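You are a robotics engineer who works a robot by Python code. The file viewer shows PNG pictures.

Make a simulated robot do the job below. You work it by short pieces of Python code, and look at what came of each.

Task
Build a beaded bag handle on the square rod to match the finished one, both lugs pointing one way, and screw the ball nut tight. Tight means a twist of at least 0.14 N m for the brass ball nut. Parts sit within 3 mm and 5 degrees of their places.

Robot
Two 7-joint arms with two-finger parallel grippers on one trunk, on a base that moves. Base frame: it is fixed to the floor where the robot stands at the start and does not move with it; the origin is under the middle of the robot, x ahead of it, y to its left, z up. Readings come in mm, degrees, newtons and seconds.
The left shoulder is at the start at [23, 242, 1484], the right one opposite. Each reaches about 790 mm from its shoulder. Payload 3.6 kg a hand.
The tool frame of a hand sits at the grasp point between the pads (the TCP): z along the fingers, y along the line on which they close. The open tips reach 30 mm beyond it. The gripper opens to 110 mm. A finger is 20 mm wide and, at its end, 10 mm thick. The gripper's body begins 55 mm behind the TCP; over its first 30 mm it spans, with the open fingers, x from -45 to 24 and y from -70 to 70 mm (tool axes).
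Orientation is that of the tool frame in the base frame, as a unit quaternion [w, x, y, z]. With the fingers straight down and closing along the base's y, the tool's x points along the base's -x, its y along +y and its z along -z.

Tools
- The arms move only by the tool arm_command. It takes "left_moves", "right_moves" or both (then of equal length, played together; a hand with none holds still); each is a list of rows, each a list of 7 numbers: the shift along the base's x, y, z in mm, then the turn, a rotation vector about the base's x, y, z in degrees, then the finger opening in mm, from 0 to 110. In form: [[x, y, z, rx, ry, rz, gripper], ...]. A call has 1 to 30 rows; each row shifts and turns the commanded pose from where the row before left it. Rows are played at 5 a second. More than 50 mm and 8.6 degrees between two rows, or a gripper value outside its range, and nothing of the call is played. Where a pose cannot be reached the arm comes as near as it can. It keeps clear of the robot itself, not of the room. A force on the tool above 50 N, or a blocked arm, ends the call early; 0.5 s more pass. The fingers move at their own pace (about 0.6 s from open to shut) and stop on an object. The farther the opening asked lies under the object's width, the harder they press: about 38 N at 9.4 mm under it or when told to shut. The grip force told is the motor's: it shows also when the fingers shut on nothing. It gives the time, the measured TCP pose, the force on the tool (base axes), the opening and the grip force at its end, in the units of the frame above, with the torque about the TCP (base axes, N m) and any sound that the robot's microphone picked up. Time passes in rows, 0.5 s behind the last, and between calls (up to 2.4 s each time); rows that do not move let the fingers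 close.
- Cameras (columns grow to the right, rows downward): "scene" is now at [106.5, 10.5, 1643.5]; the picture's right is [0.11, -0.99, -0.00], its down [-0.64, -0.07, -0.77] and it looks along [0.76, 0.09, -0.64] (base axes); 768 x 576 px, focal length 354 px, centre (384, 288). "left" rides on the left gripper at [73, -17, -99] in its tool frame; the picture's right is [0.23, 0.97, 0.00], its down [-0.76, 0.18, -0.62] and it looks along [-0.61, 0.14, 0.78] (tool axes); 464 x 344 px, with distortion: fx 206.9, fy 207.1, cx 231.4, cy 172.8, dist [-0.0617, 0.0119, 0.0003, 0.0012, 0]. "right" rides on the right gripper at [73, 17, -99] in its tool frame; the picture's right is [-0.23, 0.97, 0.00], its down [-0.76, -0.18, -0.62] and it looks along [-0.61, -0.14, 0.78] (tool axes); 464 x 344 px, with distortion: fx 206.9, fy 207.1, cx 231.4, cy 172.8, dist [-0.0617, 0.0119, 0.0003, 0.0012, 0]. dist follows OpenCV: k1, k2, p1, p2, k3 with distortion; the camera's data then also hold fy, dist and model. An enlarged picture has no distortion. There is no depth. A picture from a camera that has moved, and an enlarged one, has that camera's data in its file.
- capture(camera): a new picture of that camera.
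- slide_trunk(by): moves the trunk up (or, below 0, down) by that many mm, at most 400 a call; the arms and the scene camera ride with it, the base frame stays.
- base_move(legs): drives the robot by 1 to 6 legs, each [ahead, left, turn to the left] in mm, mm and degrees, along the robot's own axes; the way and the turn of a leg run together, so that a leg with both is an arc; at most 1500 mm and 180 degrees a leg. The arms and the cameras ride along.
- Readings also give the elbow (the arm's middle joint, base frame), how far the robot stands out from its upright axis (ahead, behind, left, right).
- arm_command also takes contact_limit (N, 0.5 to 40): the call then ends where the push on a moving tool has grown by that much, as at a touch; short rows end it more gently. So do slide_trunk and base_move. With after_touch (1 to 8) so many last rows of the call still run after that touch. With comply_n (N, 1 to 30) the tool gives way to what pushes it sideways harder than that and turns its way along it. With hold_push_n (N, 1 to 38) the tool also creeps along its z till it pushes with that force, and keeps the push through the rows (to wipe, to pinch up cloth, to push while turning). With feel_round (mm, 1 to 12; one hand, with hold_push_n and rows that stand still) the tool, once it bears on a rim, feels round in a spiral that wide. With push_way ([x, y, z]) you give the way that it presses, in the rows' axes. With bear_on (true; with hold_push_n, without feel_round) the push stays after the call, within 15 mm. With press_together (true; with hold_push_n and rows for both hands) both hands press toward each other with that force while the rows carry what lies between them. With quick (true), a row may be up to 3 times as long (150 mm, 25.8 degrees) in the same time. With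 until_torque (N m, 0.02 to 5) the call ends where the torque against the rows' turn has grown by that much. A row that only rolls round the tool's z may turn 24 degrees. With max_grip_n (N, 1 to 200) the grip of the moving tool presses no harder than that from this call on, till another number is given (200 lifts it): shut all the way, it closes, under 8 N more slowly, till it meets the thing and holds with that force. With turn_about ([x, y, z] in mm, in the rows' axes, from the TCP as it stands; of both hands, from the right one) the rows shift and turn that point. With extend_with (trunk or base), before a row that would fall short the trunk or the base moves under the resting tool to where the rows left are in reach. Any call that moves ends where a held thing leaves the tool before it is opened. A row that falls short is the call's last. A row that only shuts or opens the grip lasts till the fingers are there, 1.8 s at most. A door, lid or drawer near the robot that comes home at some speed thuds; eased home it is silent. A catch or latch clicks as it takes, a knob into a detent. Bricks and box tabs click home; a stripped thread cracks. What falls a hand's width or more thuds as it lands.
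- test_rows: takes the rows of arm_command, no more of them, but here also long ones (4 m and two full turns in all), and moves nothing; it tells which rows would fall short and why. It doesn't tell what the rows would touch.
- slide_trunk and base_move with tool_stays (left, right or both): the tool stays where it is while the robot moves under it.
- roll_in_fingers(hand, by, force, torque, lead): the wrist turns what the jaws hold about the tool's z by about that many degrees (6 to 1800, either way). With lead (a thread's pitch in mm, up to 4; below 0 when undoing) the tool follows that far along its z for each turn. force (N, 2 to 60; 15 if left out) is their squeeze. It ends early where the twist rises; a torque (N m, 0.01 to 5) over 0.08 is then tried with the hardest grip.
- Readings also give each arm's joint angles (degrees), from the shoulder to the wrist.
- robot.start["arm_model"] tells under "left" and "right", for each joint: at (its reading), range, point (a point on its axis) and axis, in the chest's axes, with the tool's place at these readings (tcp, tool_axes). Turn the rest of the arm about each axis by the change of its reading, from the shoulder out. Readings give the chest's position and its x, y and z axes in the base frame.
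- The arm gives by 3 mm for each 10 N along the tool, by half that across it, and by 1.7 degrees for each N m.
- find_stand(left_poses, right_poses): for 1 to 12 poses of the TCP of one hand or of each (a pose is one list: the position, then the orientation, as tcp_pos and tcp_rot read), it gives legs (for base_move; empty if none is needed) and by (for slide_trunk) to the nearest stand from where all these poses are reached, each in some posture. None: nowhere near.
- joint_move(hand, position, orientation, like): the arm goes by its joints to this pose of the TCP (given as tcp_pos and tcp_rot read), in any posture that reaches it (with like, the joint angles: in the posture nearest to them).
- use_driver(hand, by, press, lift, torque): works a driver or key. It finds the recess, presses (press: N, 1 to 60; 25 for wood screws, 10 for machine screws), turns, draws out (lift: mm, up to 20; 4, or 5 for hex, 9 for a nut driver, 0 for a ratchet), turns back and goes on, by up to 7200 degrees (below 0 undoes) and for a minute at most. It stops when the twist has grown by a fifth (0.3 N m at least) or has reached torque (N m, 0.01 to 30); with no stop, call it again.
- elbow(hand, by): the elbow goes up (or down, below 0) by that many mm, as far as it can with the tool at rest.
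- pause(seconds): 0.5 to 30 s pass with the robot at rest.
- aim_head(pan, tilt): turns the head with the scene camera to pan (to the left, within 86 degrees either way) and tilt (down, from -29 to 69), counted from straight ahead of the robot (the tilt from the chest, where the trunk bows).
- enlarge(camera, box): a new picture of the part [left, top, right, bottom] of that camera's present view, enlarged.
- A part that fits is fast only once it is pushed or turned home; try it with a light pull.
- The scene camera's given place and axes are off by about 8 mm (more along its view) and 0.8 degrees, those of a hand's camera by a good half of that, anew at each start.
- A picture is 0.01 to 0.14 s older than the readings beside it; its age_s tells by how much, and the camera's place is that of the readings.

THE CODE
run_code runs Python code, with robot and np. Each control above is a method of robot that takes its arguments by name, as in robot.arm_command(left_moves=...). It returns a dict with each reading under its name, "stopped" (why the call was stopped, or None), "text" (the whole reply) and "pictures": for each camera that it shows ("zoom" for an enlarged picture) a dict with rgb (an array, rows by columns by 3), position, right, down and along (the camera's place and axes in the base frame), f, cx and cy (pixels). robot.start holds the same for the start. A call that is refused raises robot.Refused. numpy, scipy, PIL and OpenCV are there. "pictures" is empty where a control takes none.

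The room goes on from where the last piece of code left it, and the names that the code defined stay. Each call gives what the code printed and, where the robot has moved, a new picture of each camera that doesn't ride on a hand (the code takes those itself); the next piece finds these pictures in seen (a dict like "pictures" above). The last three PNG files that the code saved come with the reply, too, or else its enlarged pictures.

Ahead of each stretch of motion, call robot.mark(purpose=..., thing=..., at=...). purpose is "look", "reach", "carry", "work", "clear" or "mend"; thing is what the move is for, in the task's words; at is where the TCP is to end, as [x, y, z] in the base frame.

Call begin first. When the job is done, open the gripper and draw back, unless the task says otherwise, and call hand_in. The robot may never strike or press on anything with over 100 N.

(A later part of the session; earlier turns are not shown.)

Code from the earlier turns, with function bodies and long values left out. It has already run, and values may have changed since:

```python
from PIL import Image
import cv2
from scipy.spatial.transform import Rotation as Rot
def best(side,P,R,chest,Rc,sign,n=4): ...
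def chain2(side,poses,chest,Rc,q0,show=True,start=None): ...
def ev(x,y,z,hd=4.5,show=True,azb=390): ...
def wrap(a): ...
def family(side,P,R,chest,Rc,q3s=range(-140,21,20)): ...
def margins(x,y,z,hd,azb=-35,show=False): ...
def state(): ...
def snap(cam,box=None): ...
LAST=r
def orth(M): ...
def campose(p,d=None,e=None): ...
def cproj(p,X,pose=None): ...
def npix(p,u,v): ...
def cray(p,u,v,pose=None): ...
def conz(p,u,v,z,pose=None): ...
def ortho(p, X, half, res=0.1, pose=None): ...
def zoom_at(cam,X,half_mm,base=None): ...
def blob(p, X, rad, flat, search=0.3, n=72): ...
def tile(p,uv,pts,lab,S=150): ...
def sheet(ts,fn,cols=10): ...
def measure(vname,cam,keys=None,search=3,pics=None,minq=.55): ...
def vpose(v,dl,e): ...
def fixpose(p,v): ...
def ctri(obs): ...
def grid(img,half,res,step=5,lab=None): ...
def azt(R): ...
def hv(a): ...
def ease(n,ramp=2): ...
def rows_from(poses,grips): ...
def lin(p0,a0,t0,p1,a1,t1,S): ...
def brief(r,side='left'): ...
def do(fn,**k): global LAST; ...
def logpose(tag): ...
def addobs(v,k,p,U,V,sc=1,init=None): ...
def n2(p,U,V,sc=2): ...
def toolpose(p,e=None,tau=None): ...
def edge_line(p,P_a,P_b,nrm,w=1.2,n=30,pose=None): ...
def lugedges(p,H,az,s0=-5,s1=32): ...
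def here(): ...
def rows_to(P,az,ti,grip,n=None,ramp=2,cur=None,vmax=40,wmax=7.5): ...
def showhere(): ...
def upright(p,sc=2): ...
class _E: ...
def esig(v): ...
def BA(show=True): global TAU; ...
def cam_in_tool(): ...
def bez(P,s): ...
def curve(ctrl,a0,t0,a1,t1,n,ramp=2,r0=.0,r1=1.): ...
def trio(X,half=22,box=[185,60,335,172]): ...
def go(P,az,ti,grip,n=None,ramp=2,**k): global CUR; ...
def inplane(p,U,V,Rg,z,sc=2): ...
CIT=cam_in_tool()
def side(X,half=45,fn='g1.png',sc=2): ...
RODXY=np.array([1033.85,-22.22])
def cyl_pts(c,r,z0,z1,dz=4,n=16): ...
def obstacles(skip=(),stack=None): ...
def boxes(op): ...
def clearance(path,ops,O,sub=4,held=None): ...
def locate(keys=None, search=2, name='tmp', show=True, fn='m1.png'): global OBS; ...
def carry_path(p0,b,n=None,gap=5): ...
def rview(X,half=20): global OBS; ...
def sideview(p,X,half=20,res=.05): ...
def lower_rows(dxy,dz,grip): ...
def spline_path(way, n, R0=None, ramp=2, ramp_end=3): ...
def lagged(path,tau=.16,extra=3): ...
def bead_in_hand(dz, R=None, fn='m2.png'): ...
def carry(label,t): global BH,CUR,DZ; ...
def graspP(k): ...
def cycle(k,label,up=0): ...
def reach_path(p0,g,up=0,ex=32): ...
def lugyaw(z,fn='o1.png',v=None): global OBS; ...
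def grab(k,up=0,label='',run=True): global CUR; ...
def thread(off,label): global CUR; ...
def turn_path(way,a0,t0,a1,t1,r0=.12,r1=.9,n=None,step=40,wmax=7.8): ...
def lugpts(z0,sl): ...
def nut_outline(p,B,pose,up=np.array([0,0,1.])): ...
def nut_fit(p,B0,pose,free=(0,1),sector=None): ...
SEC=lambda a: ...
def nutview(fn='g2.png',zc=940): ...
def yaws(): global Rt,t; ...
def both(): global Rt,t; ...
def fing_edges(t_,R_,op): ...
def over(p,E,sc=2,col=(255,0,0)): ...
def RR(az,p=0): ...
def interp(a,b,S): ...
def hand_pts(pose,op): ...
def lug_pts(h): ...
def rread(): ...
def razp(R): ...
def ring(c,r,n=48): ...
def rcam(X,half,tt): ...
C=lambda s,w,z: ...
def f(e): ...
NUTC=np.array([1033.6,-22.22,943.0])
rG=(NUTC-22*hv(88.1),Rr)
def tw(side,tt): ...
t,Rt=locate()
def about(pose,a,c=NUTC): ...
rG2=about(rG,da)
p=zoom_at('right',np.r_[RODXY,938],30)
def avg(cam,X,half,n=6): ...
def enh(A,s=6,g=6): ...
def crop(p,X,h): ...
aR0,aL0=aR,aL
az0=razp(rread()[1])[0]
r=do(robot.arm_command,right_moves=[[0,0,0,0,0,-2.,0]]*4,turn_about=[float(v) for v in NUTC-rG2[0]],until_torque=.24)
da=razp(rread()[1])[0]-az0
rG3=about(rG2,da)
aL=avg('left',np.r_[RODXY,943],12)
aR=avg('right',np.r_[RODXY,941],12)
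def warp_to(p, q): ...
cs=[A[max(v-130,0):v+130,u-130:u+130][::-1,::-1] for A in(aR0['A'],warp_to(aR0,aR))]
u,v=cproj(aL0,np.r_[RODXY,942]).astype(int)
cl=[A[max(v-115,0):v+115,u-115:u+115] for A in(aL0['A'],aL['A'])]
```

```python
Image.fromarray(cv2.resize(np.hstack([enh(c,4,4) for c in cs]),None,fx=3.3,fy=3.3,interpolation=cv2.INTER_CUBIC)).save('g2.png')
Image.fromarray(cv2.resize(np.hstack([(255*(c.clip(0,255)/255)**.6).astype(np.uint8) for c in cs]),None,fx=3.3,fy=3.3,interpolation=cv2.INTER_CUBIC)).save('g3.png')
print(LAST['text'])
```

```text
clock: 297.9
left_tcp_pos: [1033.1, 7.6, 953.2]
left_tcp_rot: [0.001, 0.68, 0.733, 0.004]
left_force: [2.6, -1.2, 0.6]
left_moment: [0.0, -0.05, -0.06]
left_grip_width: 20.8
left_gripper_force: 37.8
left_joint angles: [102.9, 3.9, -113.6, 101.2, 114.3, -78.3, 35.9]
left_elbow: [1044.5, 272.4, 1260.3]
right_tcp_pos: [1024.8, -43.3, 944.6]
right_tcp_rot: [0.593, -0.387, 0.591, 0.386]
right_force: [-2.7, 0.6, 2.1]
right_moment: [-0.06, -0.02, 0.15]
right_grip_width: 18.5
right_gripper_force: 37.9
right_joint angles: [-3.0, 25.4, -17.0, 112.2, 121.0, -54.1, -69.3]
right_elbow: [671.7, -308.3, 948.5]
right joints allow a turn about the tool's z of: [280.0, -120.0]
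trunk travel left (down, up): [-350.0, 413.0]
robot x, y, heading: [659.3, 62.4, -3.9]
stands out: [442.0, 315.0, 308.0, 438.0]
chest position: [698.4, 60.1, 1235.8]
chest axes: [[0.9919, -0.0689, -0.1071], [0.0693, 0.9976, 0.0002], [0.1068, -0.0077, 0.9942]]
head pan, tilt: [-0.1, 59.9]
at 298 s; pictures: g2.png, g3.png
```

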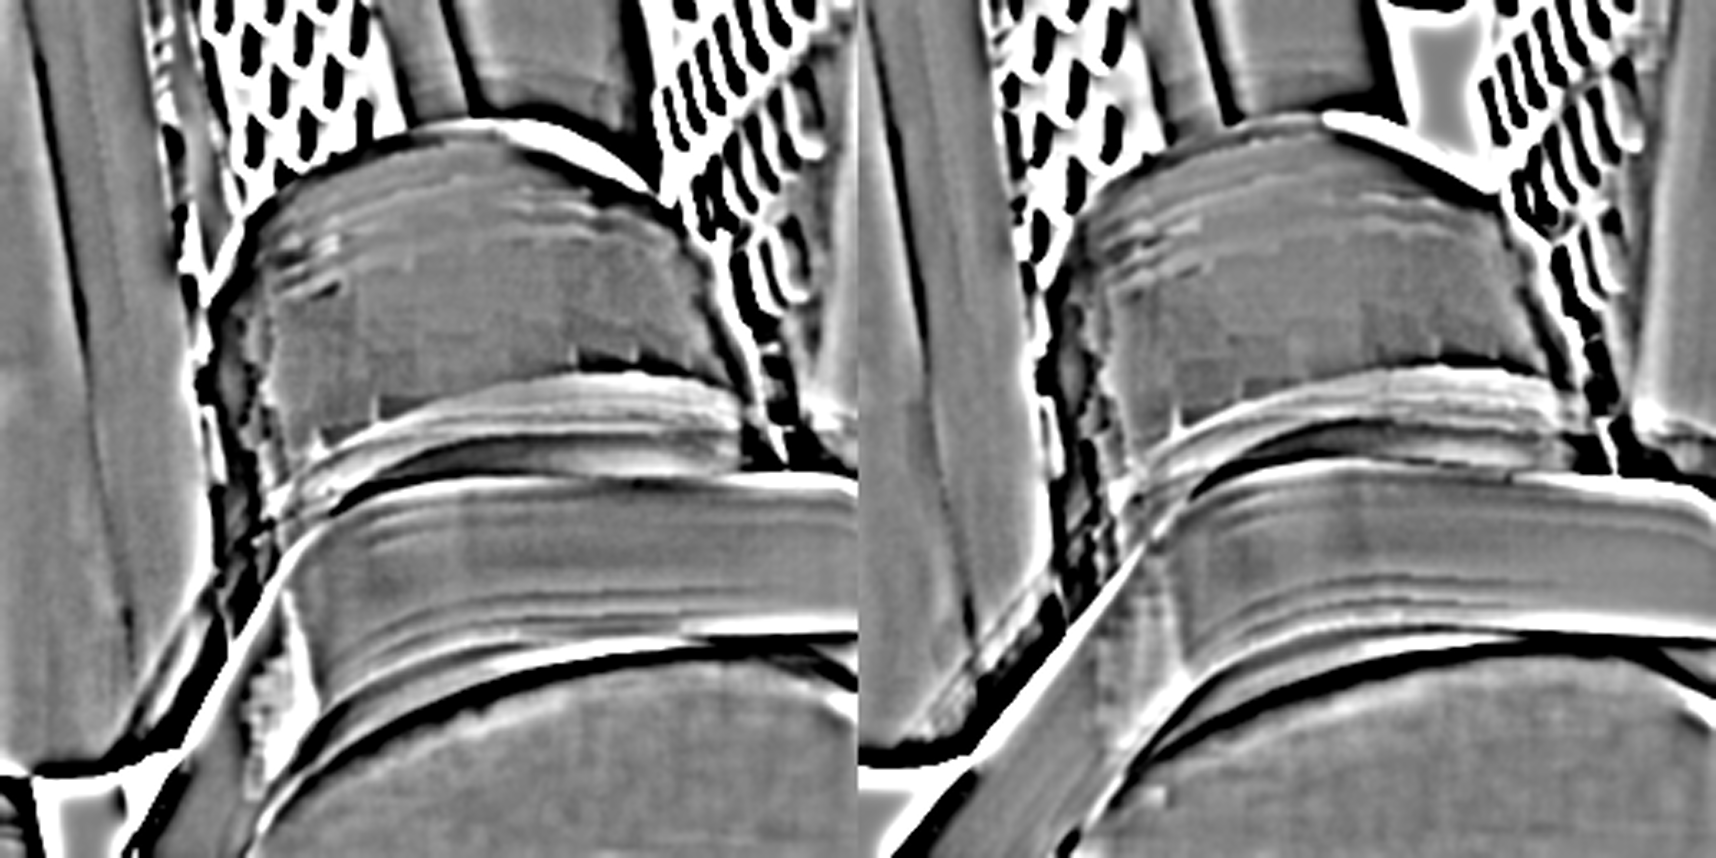

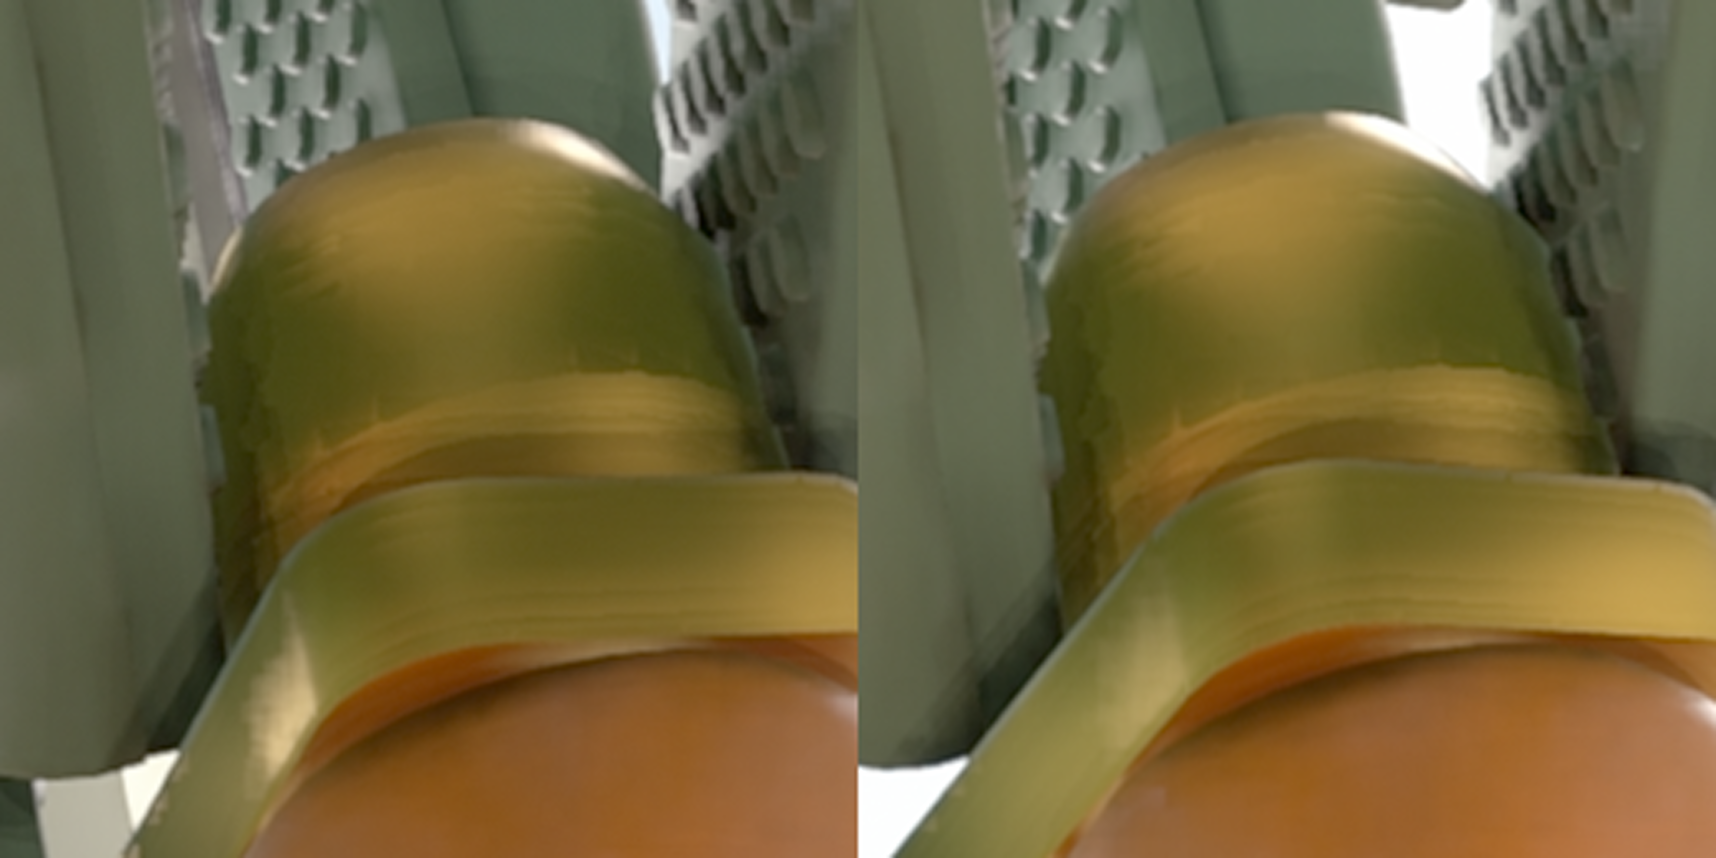

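```python
Lp={'L':hand_pts((t,Rt),20.8)}
print([clearance([about(rG3,a)]*2,18.5,Lp,sub=1) for a in(0,-5,-10,-16)])
tst=robot.test_rows(right_moves=rows_from([about(rG3,a) for a in np.linspace(0,-16,5)],[0]*4))['text'];print(tst)
assert 'every row' in tst
aR1=aR
robot.mark(purpose='work',thing='ball nut (tightened with the top lug held)',at=[float(v) for v in about(rG3,-16)[0]])
az0=razp(rread()[1])[0]
r=do(robot.arm_command,right_moves=[[0,0,0,0,0,-4.,0]]*4,turn_about=[float(v) for v in NUTC-rG3[0]],until_torque=.2);brief(r,'right')
da=razp(rread()[1])[0]-az0;rG4=about(rG3,da);print('turned',da)
print('twist L %.3f R %.3f'%(tw('left',t),tw('right',rG4[0])))
both()
aR=avg('right',np.r_[RODXY,941],12);aR['hR']=rread()[1]
u,v=cproj(aR1,np.r_[RODXY,940]).astype(int);cs=[A[max(v-130,0):v+130,u-130:u+130][::-1,::-1] for A in(aR1['A'],warp_to(aR1,aR))]
Image.fromarray(cv2.resize(np.hstack([enh(c,4,4) for c in cs]),None,fx=3.3,fy=3.3,interpolation=cv2.INTER_CUBIC)).save('g2.png')
p=zoom_at('scene',np.r_[RODXY,938]+[0,0,0],40);Image.fromarray(p['rgb']).save('g3.png')
```

```text
[{'L': (4.0, 1, 0)}, {'L': (2.4, 1, 0)}, {'L': (0.7, 1, 0)}, {'L': (0.6, 1, 0)}]
every row is in reach
t 298.8 stop stopped in row 3 (right hand): the torque grew by the amount asked; the commanded pose is now the measured one | tcp [1033.4, 7.5, 952.9] az/tilt/roll [94.3   0.16  0.17] F [-1.2, -0.5, -0.4] M [-0.08, -0.04, 0.0] w 20.8 gf 37.1 q [102.8, 3.9, -113.6, 101.0, 114.4, -78.3, 35.7]
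   ["right joints allow a turn about the tool's z of: [290.0, -110.0]", 'stopped in row 3 (right hand): the torque grew by the amount asked; the commanded pose is now the measured one']
t 298.8 stop stopped in row 3 (right hand): the torque grew by the amount asked; the commanded pose is now the measured one | tcp [1024.7, -42.8, 945.2] az/tilt/roll [-117.77  -90.11    0.03] F [2.2, -0.3, 1.2] M [-0.02, -0.03, -0.01] w 18.6 gf 37.7 q [-5.6, 24.0, -16.3, 114.3, 116.7, -49.7, -69.6]
   ["right joints allow a turn about the tool's z of: [290.0, -110.0]", 'stopped in row 3 (right hand): the torque grew by the amount asked; the commanded pose is now the measured one']
turned -4.050000000000004
twist L 0.038 R 0.036
   located [1031.5     8.63  951.35] [94.25  0.03  0.22] sd [0.21 0.29 0.22] off cmd [ 0.09 -0.37  0.08] ['b1', 'r', 'b2', 's_ch2', 's_b1', 's_b2', 's_m1'] res 0.18
low [[0.59, 0.94, 1.0], [0.55, 1.05, 0.97]]
top [[0.85, 0.67, 0.2], [0.22, 0.08, 0.3]]
right sd between frames 3.41 1232.1
at 299 s; pictures: scene, g1.png, g2.png, g3.png
```

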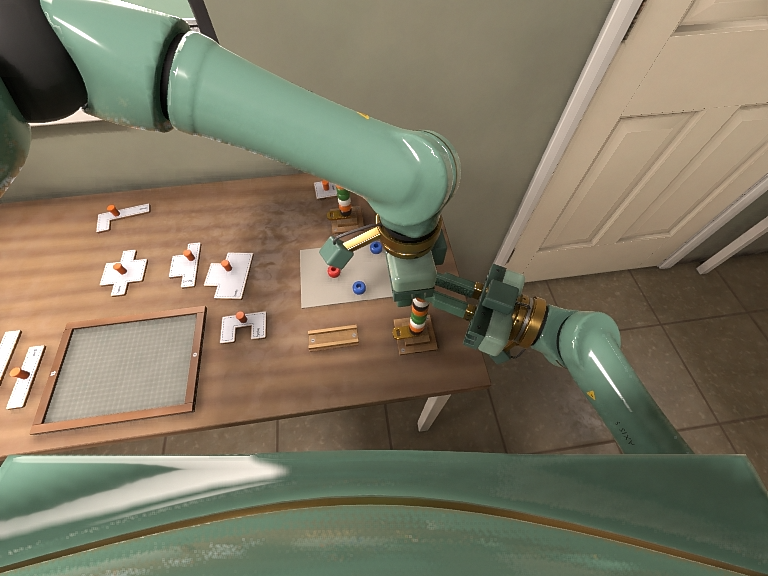

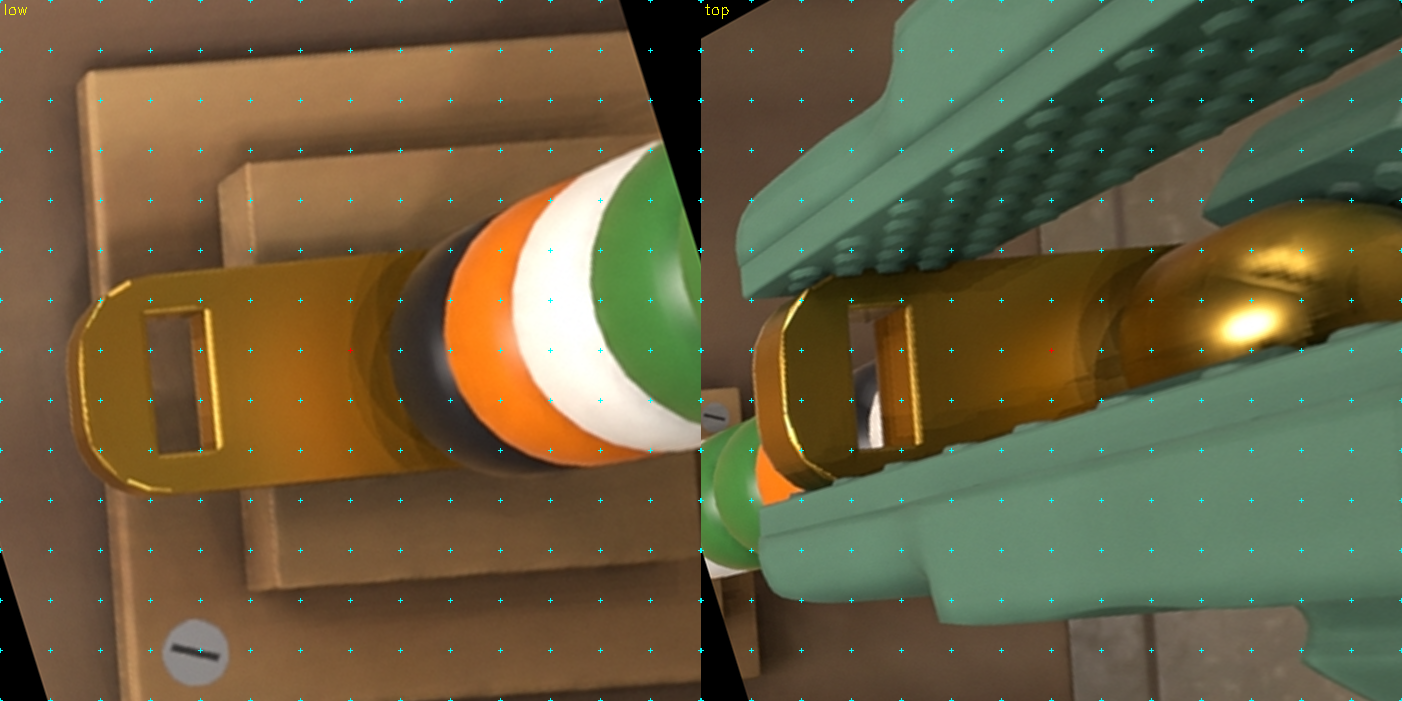

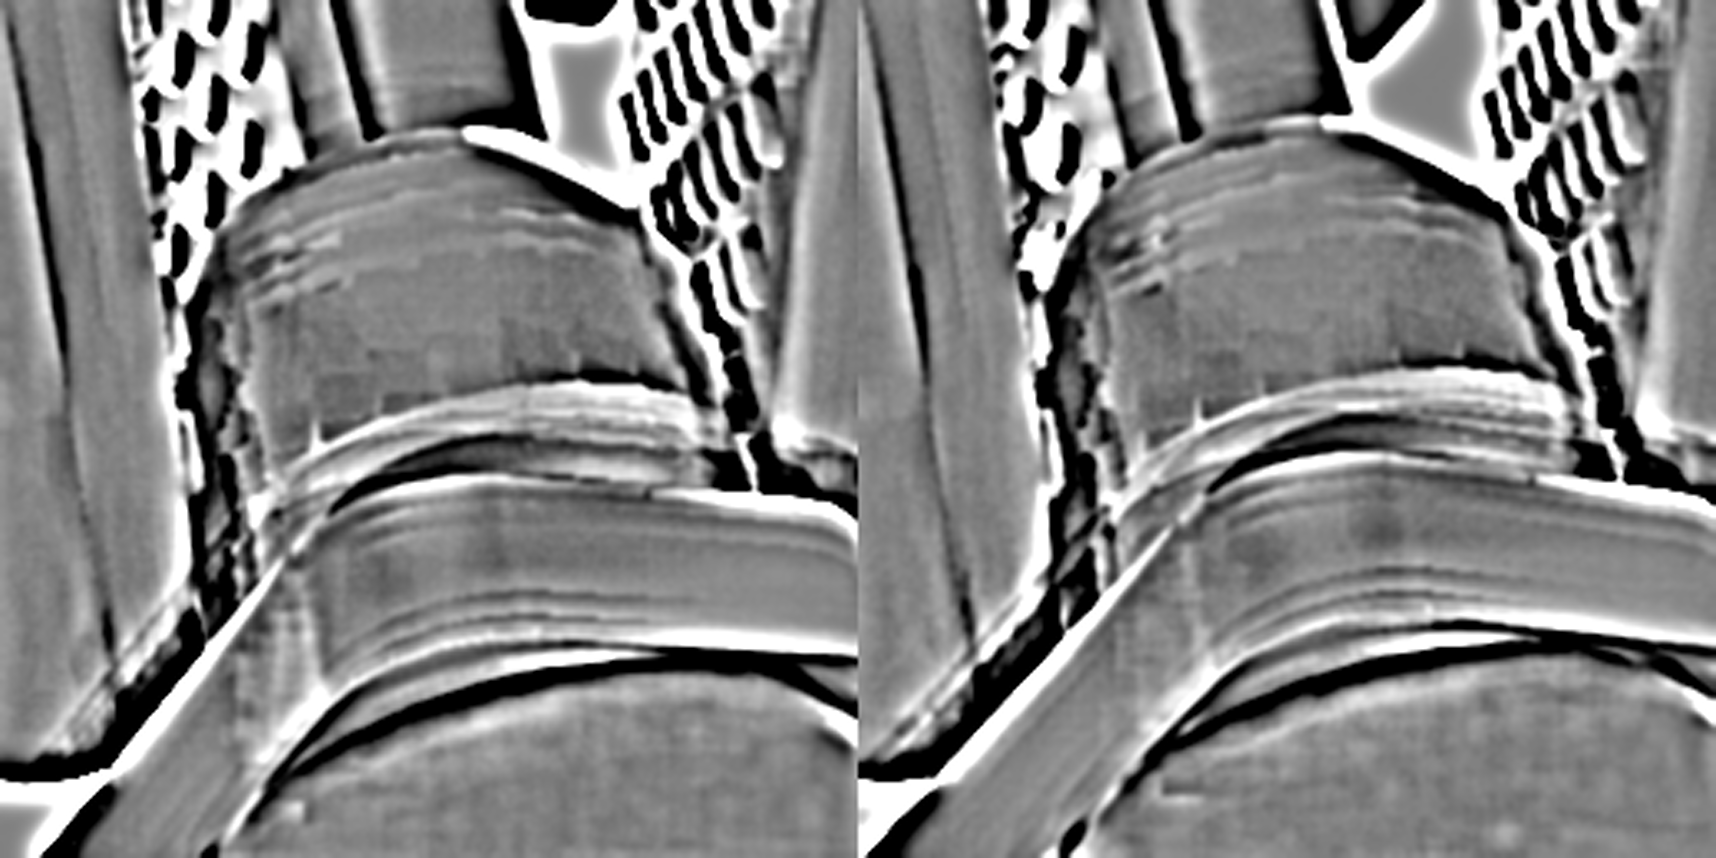

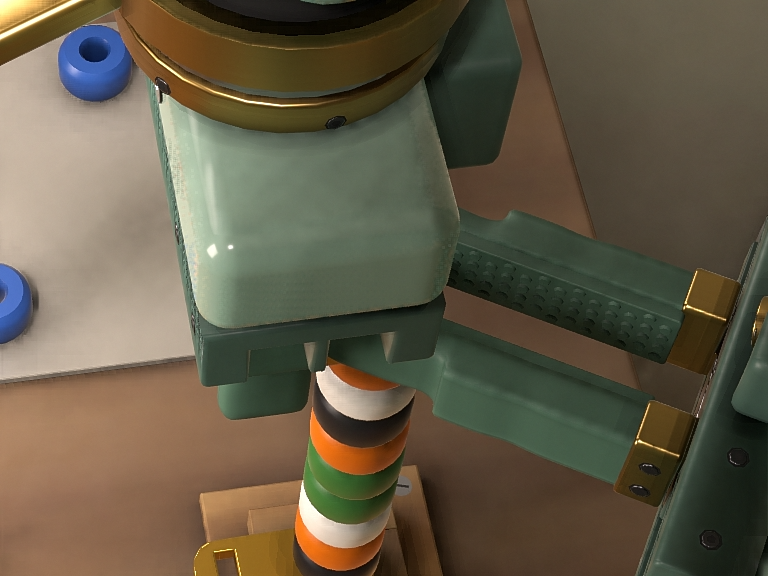

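```python
lE=t+80*hv(94.3)+[0,0,60];rE=rG4[0]-95*rG4[1][:,2]
S=ease(6,2)
lp3=[(t,Rt)]*3+interp((t,Rt),(lE,Rt),S);rp3=[rG4]*3+interp(rG4,(rE,rG4[1]),S)
lg=[34]*5+[45,55,60,60];rg=[25]*5+[35,50,60,60]
O={'stack':cyl_pts(RODXY,12.5,782,922),'lug':lug_pts(94.4),'nut':cyl_pts(RODXY,10.5,932,950)}
print(clearance(lp3,lg,O),clearance(rp3,rg,O))
print([clearance(rp3[i:i+2],rg[i],{'L':hand_pts(lp3[i],lg[i])}) for i in range(9)])
lr,rr=rows_from(lp3,lg),rows_from(rp3,rg)
tst=robot.test_rows(left_moves=lr,right_moves=rr)['text'];print(tst);assert 'every row' in tst
robot.mark(purpose='clear',thing='finished bag handle',at=[float(v) for v in lE])
r=do(robot.arm_command,left_moves=lr,right_moves=rr);brief(r,'right')
CUR=(lE,Rt);both()
p=zoom_at('right',np.r_[RODXY,860],105);Image.fromarray(p['rgb'][::-1,::-1]).resize((928,696),Image.BICUBIC).save('g2.png')
p=zoom_at('scene',np.r_[1150,40,830],130);Image.fromarray(p['rgb']).resize((1152,864),Image.BICUBIC).save('g3.png')
```

```text
{'lug': (5.0, 4, 1), 'stack': (14.5, 3, 1), 'nut': (15.0, 3, 3)} {'nut': (1.8, 1, 1), 'lug': (2.4, 1, 0), 'stack': (11.0, 1, 0)}
[{'L': (0.8, 1, 0)}, {'L': (0.8, 1, 0)}, {'L': (0.8, 1, 0)}, {'L': (1.3, 1, 0)}, {'L': (16.7, 1, 0)}, {}, {}, {}, {}]
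every row is in reach
t 301.9 stop None | tcp [1028.3, 87.4, 1013.4] az/tilt/roll [94.13  0.47  0.5 ] F [-0.2, -0.4, 0.1] M [-0.01, 0.01, 0.02] w 59.8 gf 0.0 q [112.3, 19.1, -112.8, 117.2, 119.0, -80.9, 35.2]
   ["left joints allow a turn about the tool's z of: [250.0, -180.0]", "right joints allow a turn about the tool's z of: [280.0, -120.0]"]
t 301.9 stop None | tcp [980.2, -127.0, 944.2] az/tilt/roll [-117.66  -90.      0.  ] F [-0.6, 0.9, -0.9] M [-0.03, -0.03, -0.01] w 60.0 gf 0.1 q [-17.9, 31.7, -2.5, 116.9, 134.5, -59.0, -76.3]
   ["left joints allow a turn about the tool's z of: [250.0, -180.0]", "right joints allow a turn about the tool's z of: [280.0, -120.0]"]
   located [1025.57   88.09 1011.86] [94.15  0.3   0.49] sd [0.31 0.39 0.29] off cmd [ 0.07 -0.31  0.51] ['s_ch1', 's_ch2', 's_b1', 's_b2', 's_m1'] res 0.11
low [[0.81, 1.84, 0.9], [0.85, 1.79, 0.97]]
top [[0.62, 0.82, 1.0], [0.27, -0.21, 0.73]]
at 302 s; pictures: scene, g1.png, g2.png, g3.png
```

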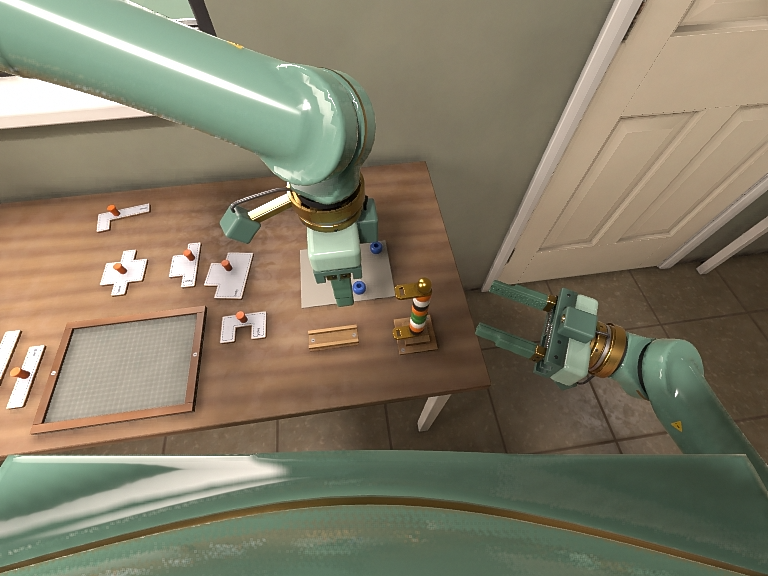

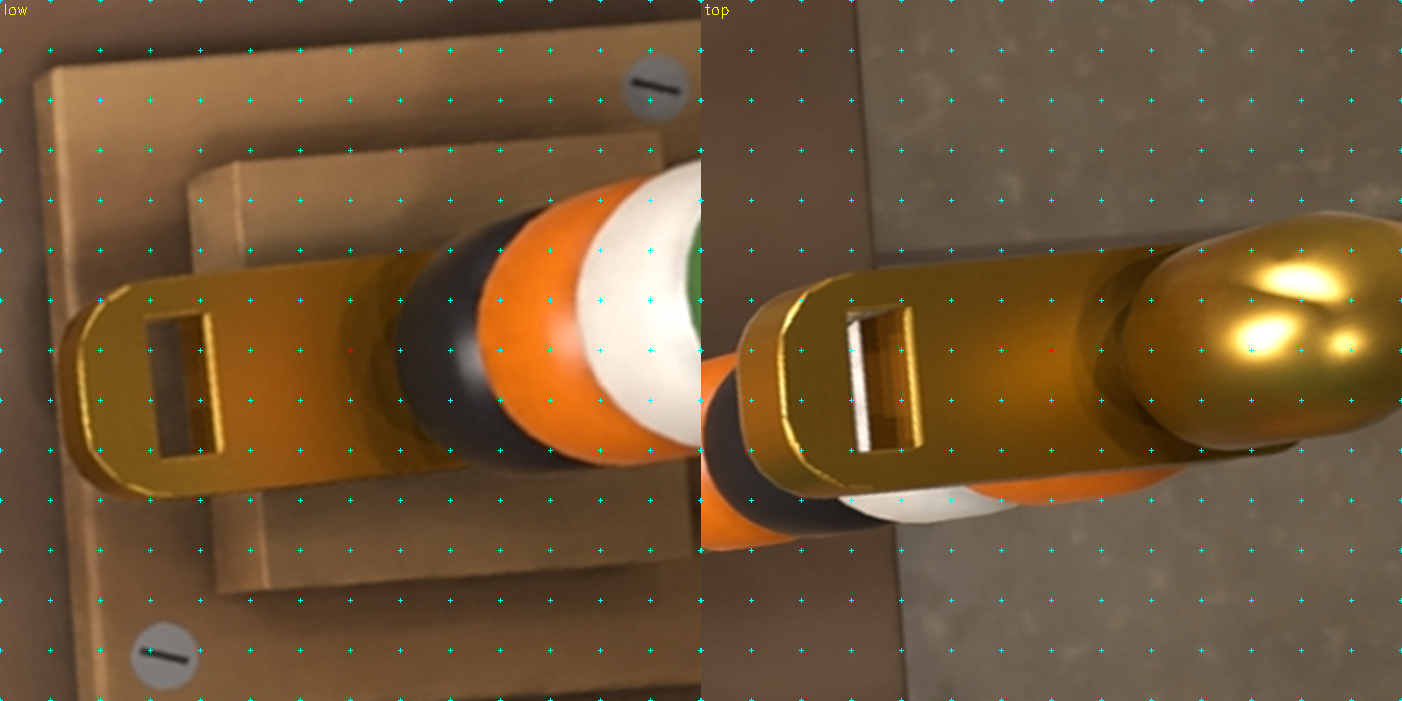

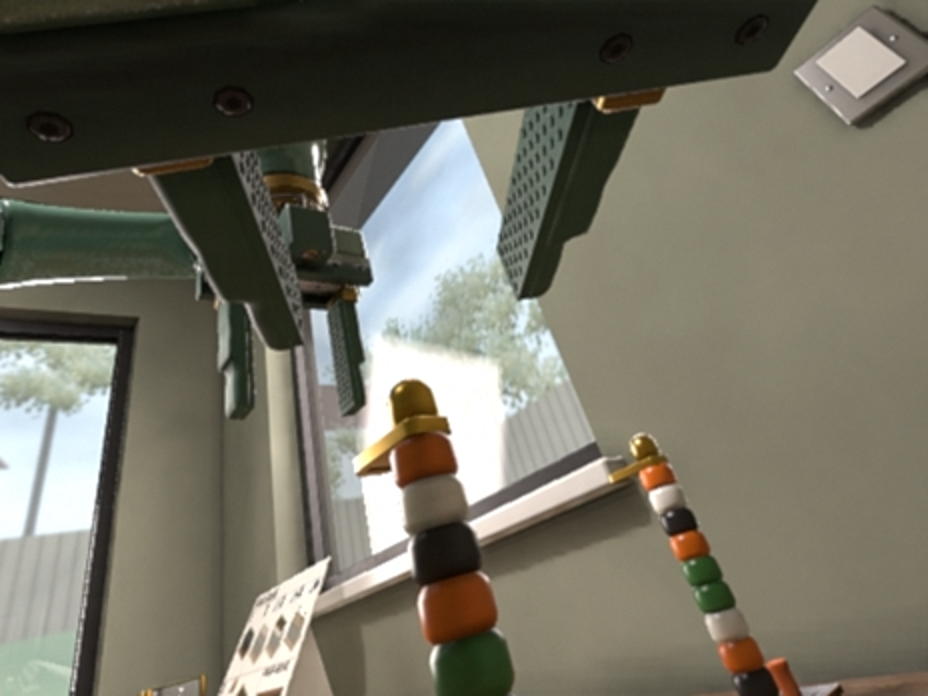

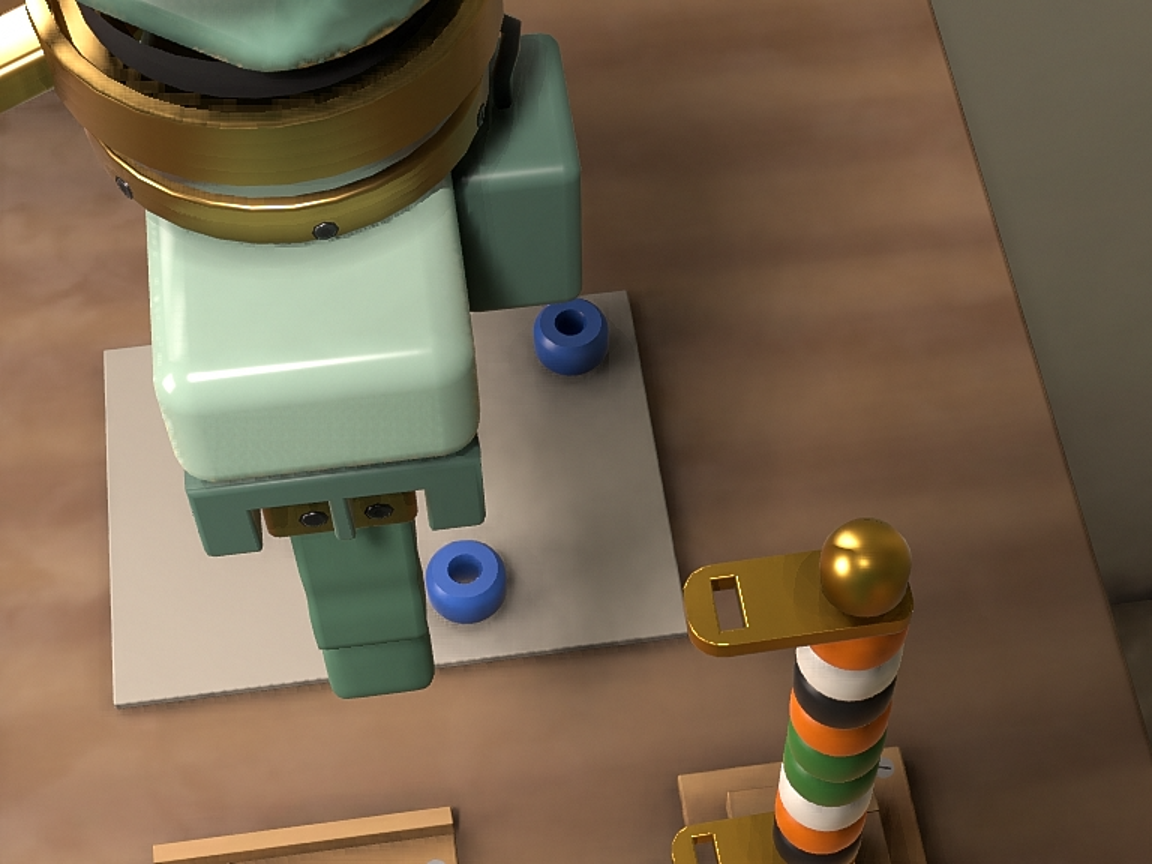

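```python
r=do(robot.pause,seconds=2);both()
p=zoom_at('scene',np.r_[RODXY,860],70);Image.fromarray(p['rgb']).save('g2.png')
p=zoom_at('right',np.r_[RODXY,935],25);Image.fromarray(p['rgb'][::-1,::-1]).resize((928,696),Image.BICUBIC).save('g3.png')
```

```text
t 303.9 stop None | tcp [1028.2, 87.4, 1013.4] az/tilt/roll [94.13  0.22  0.58] F [0.4, 0.5, 0.2] M [0.0, 0.02, -0.03] w 59.8 gf 0.0 q [112.3, 19.1, -112.8, 117.2, 119.0, -80.9, 35.2]
   located [1026.5    88.07 1010.85] [94.15  0.28  0.48] sd [0.31 0.38 0.27] off cmd [ 1.01 -0.33 -0.5 ] ['b2', 's_ch1', 's_ch2', 's_b1', 's_b2', 's_m1'] res 0.10
low [[0.78, 1.83, 1.0], [0.8, 1.66, 0.93]]
top [[0.55, 0.7, 1.0], [0.33, 0.48, 0.97]]
at 304 s; pictures: scene, g1.png, g2.png, g3.png
```

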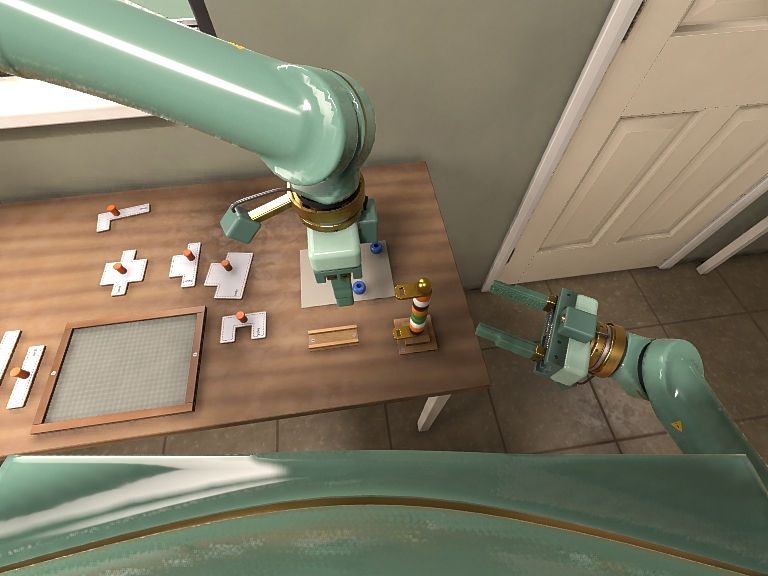

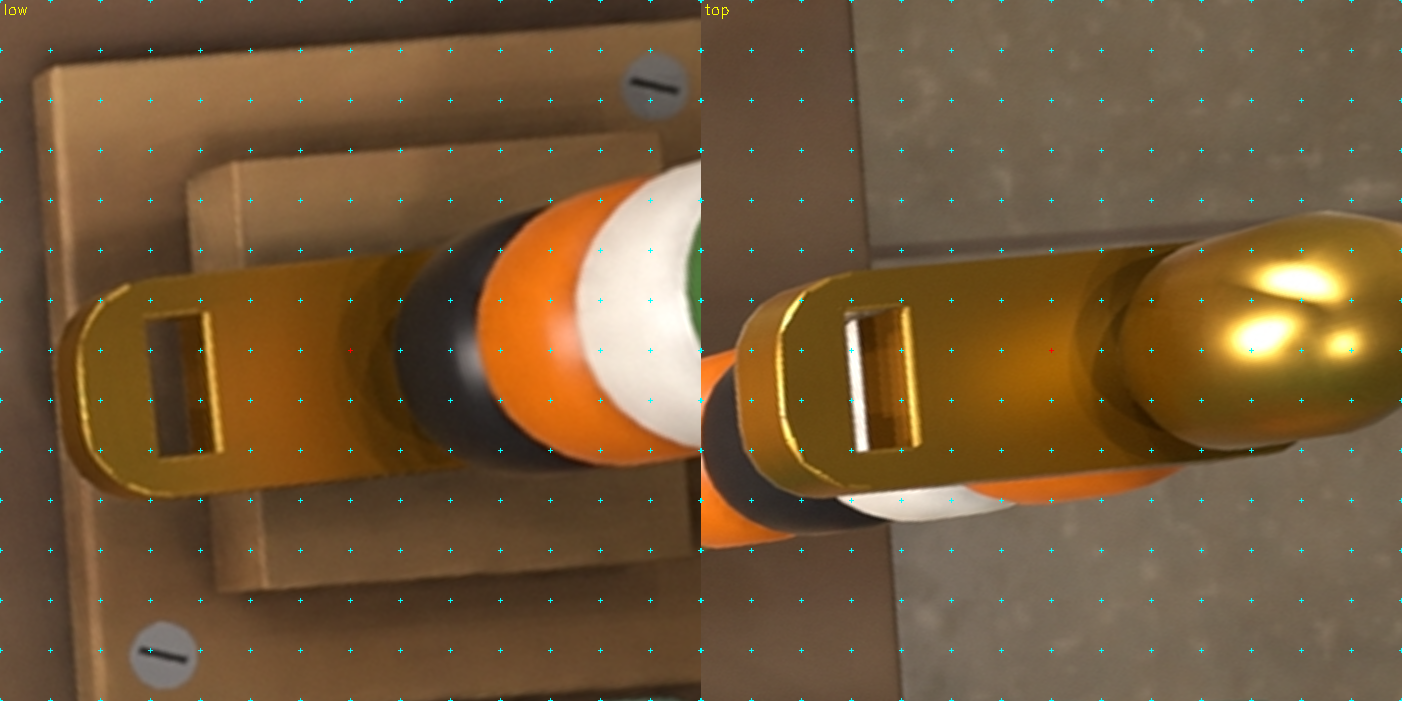

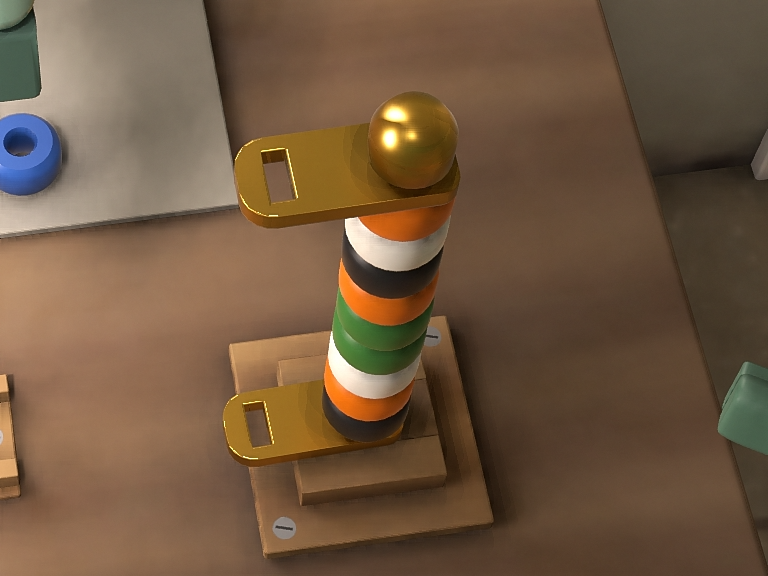

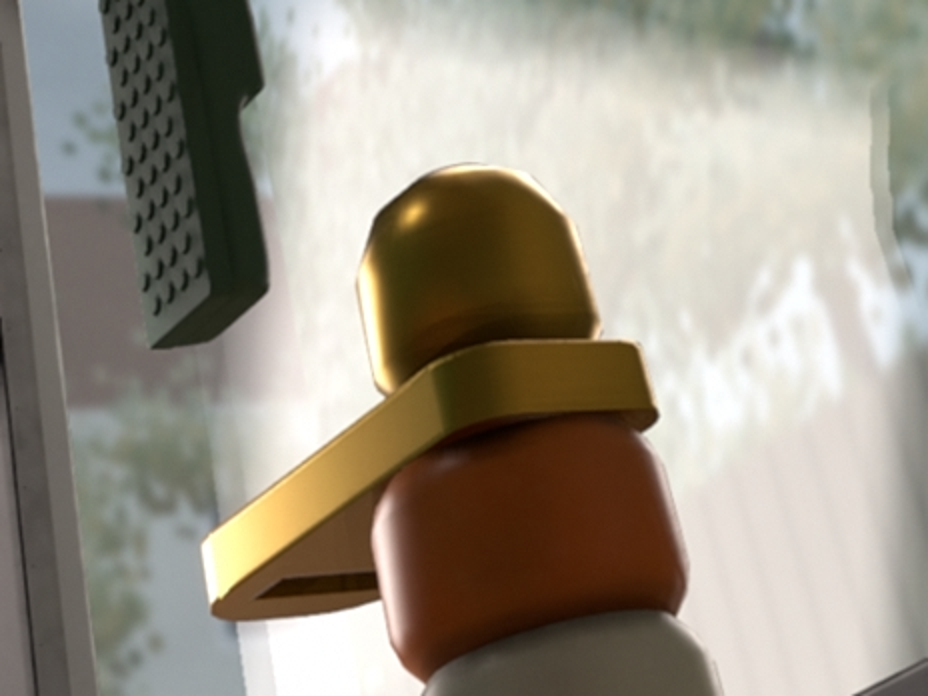

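Request:
hand_in()

```text
Handed in.
```

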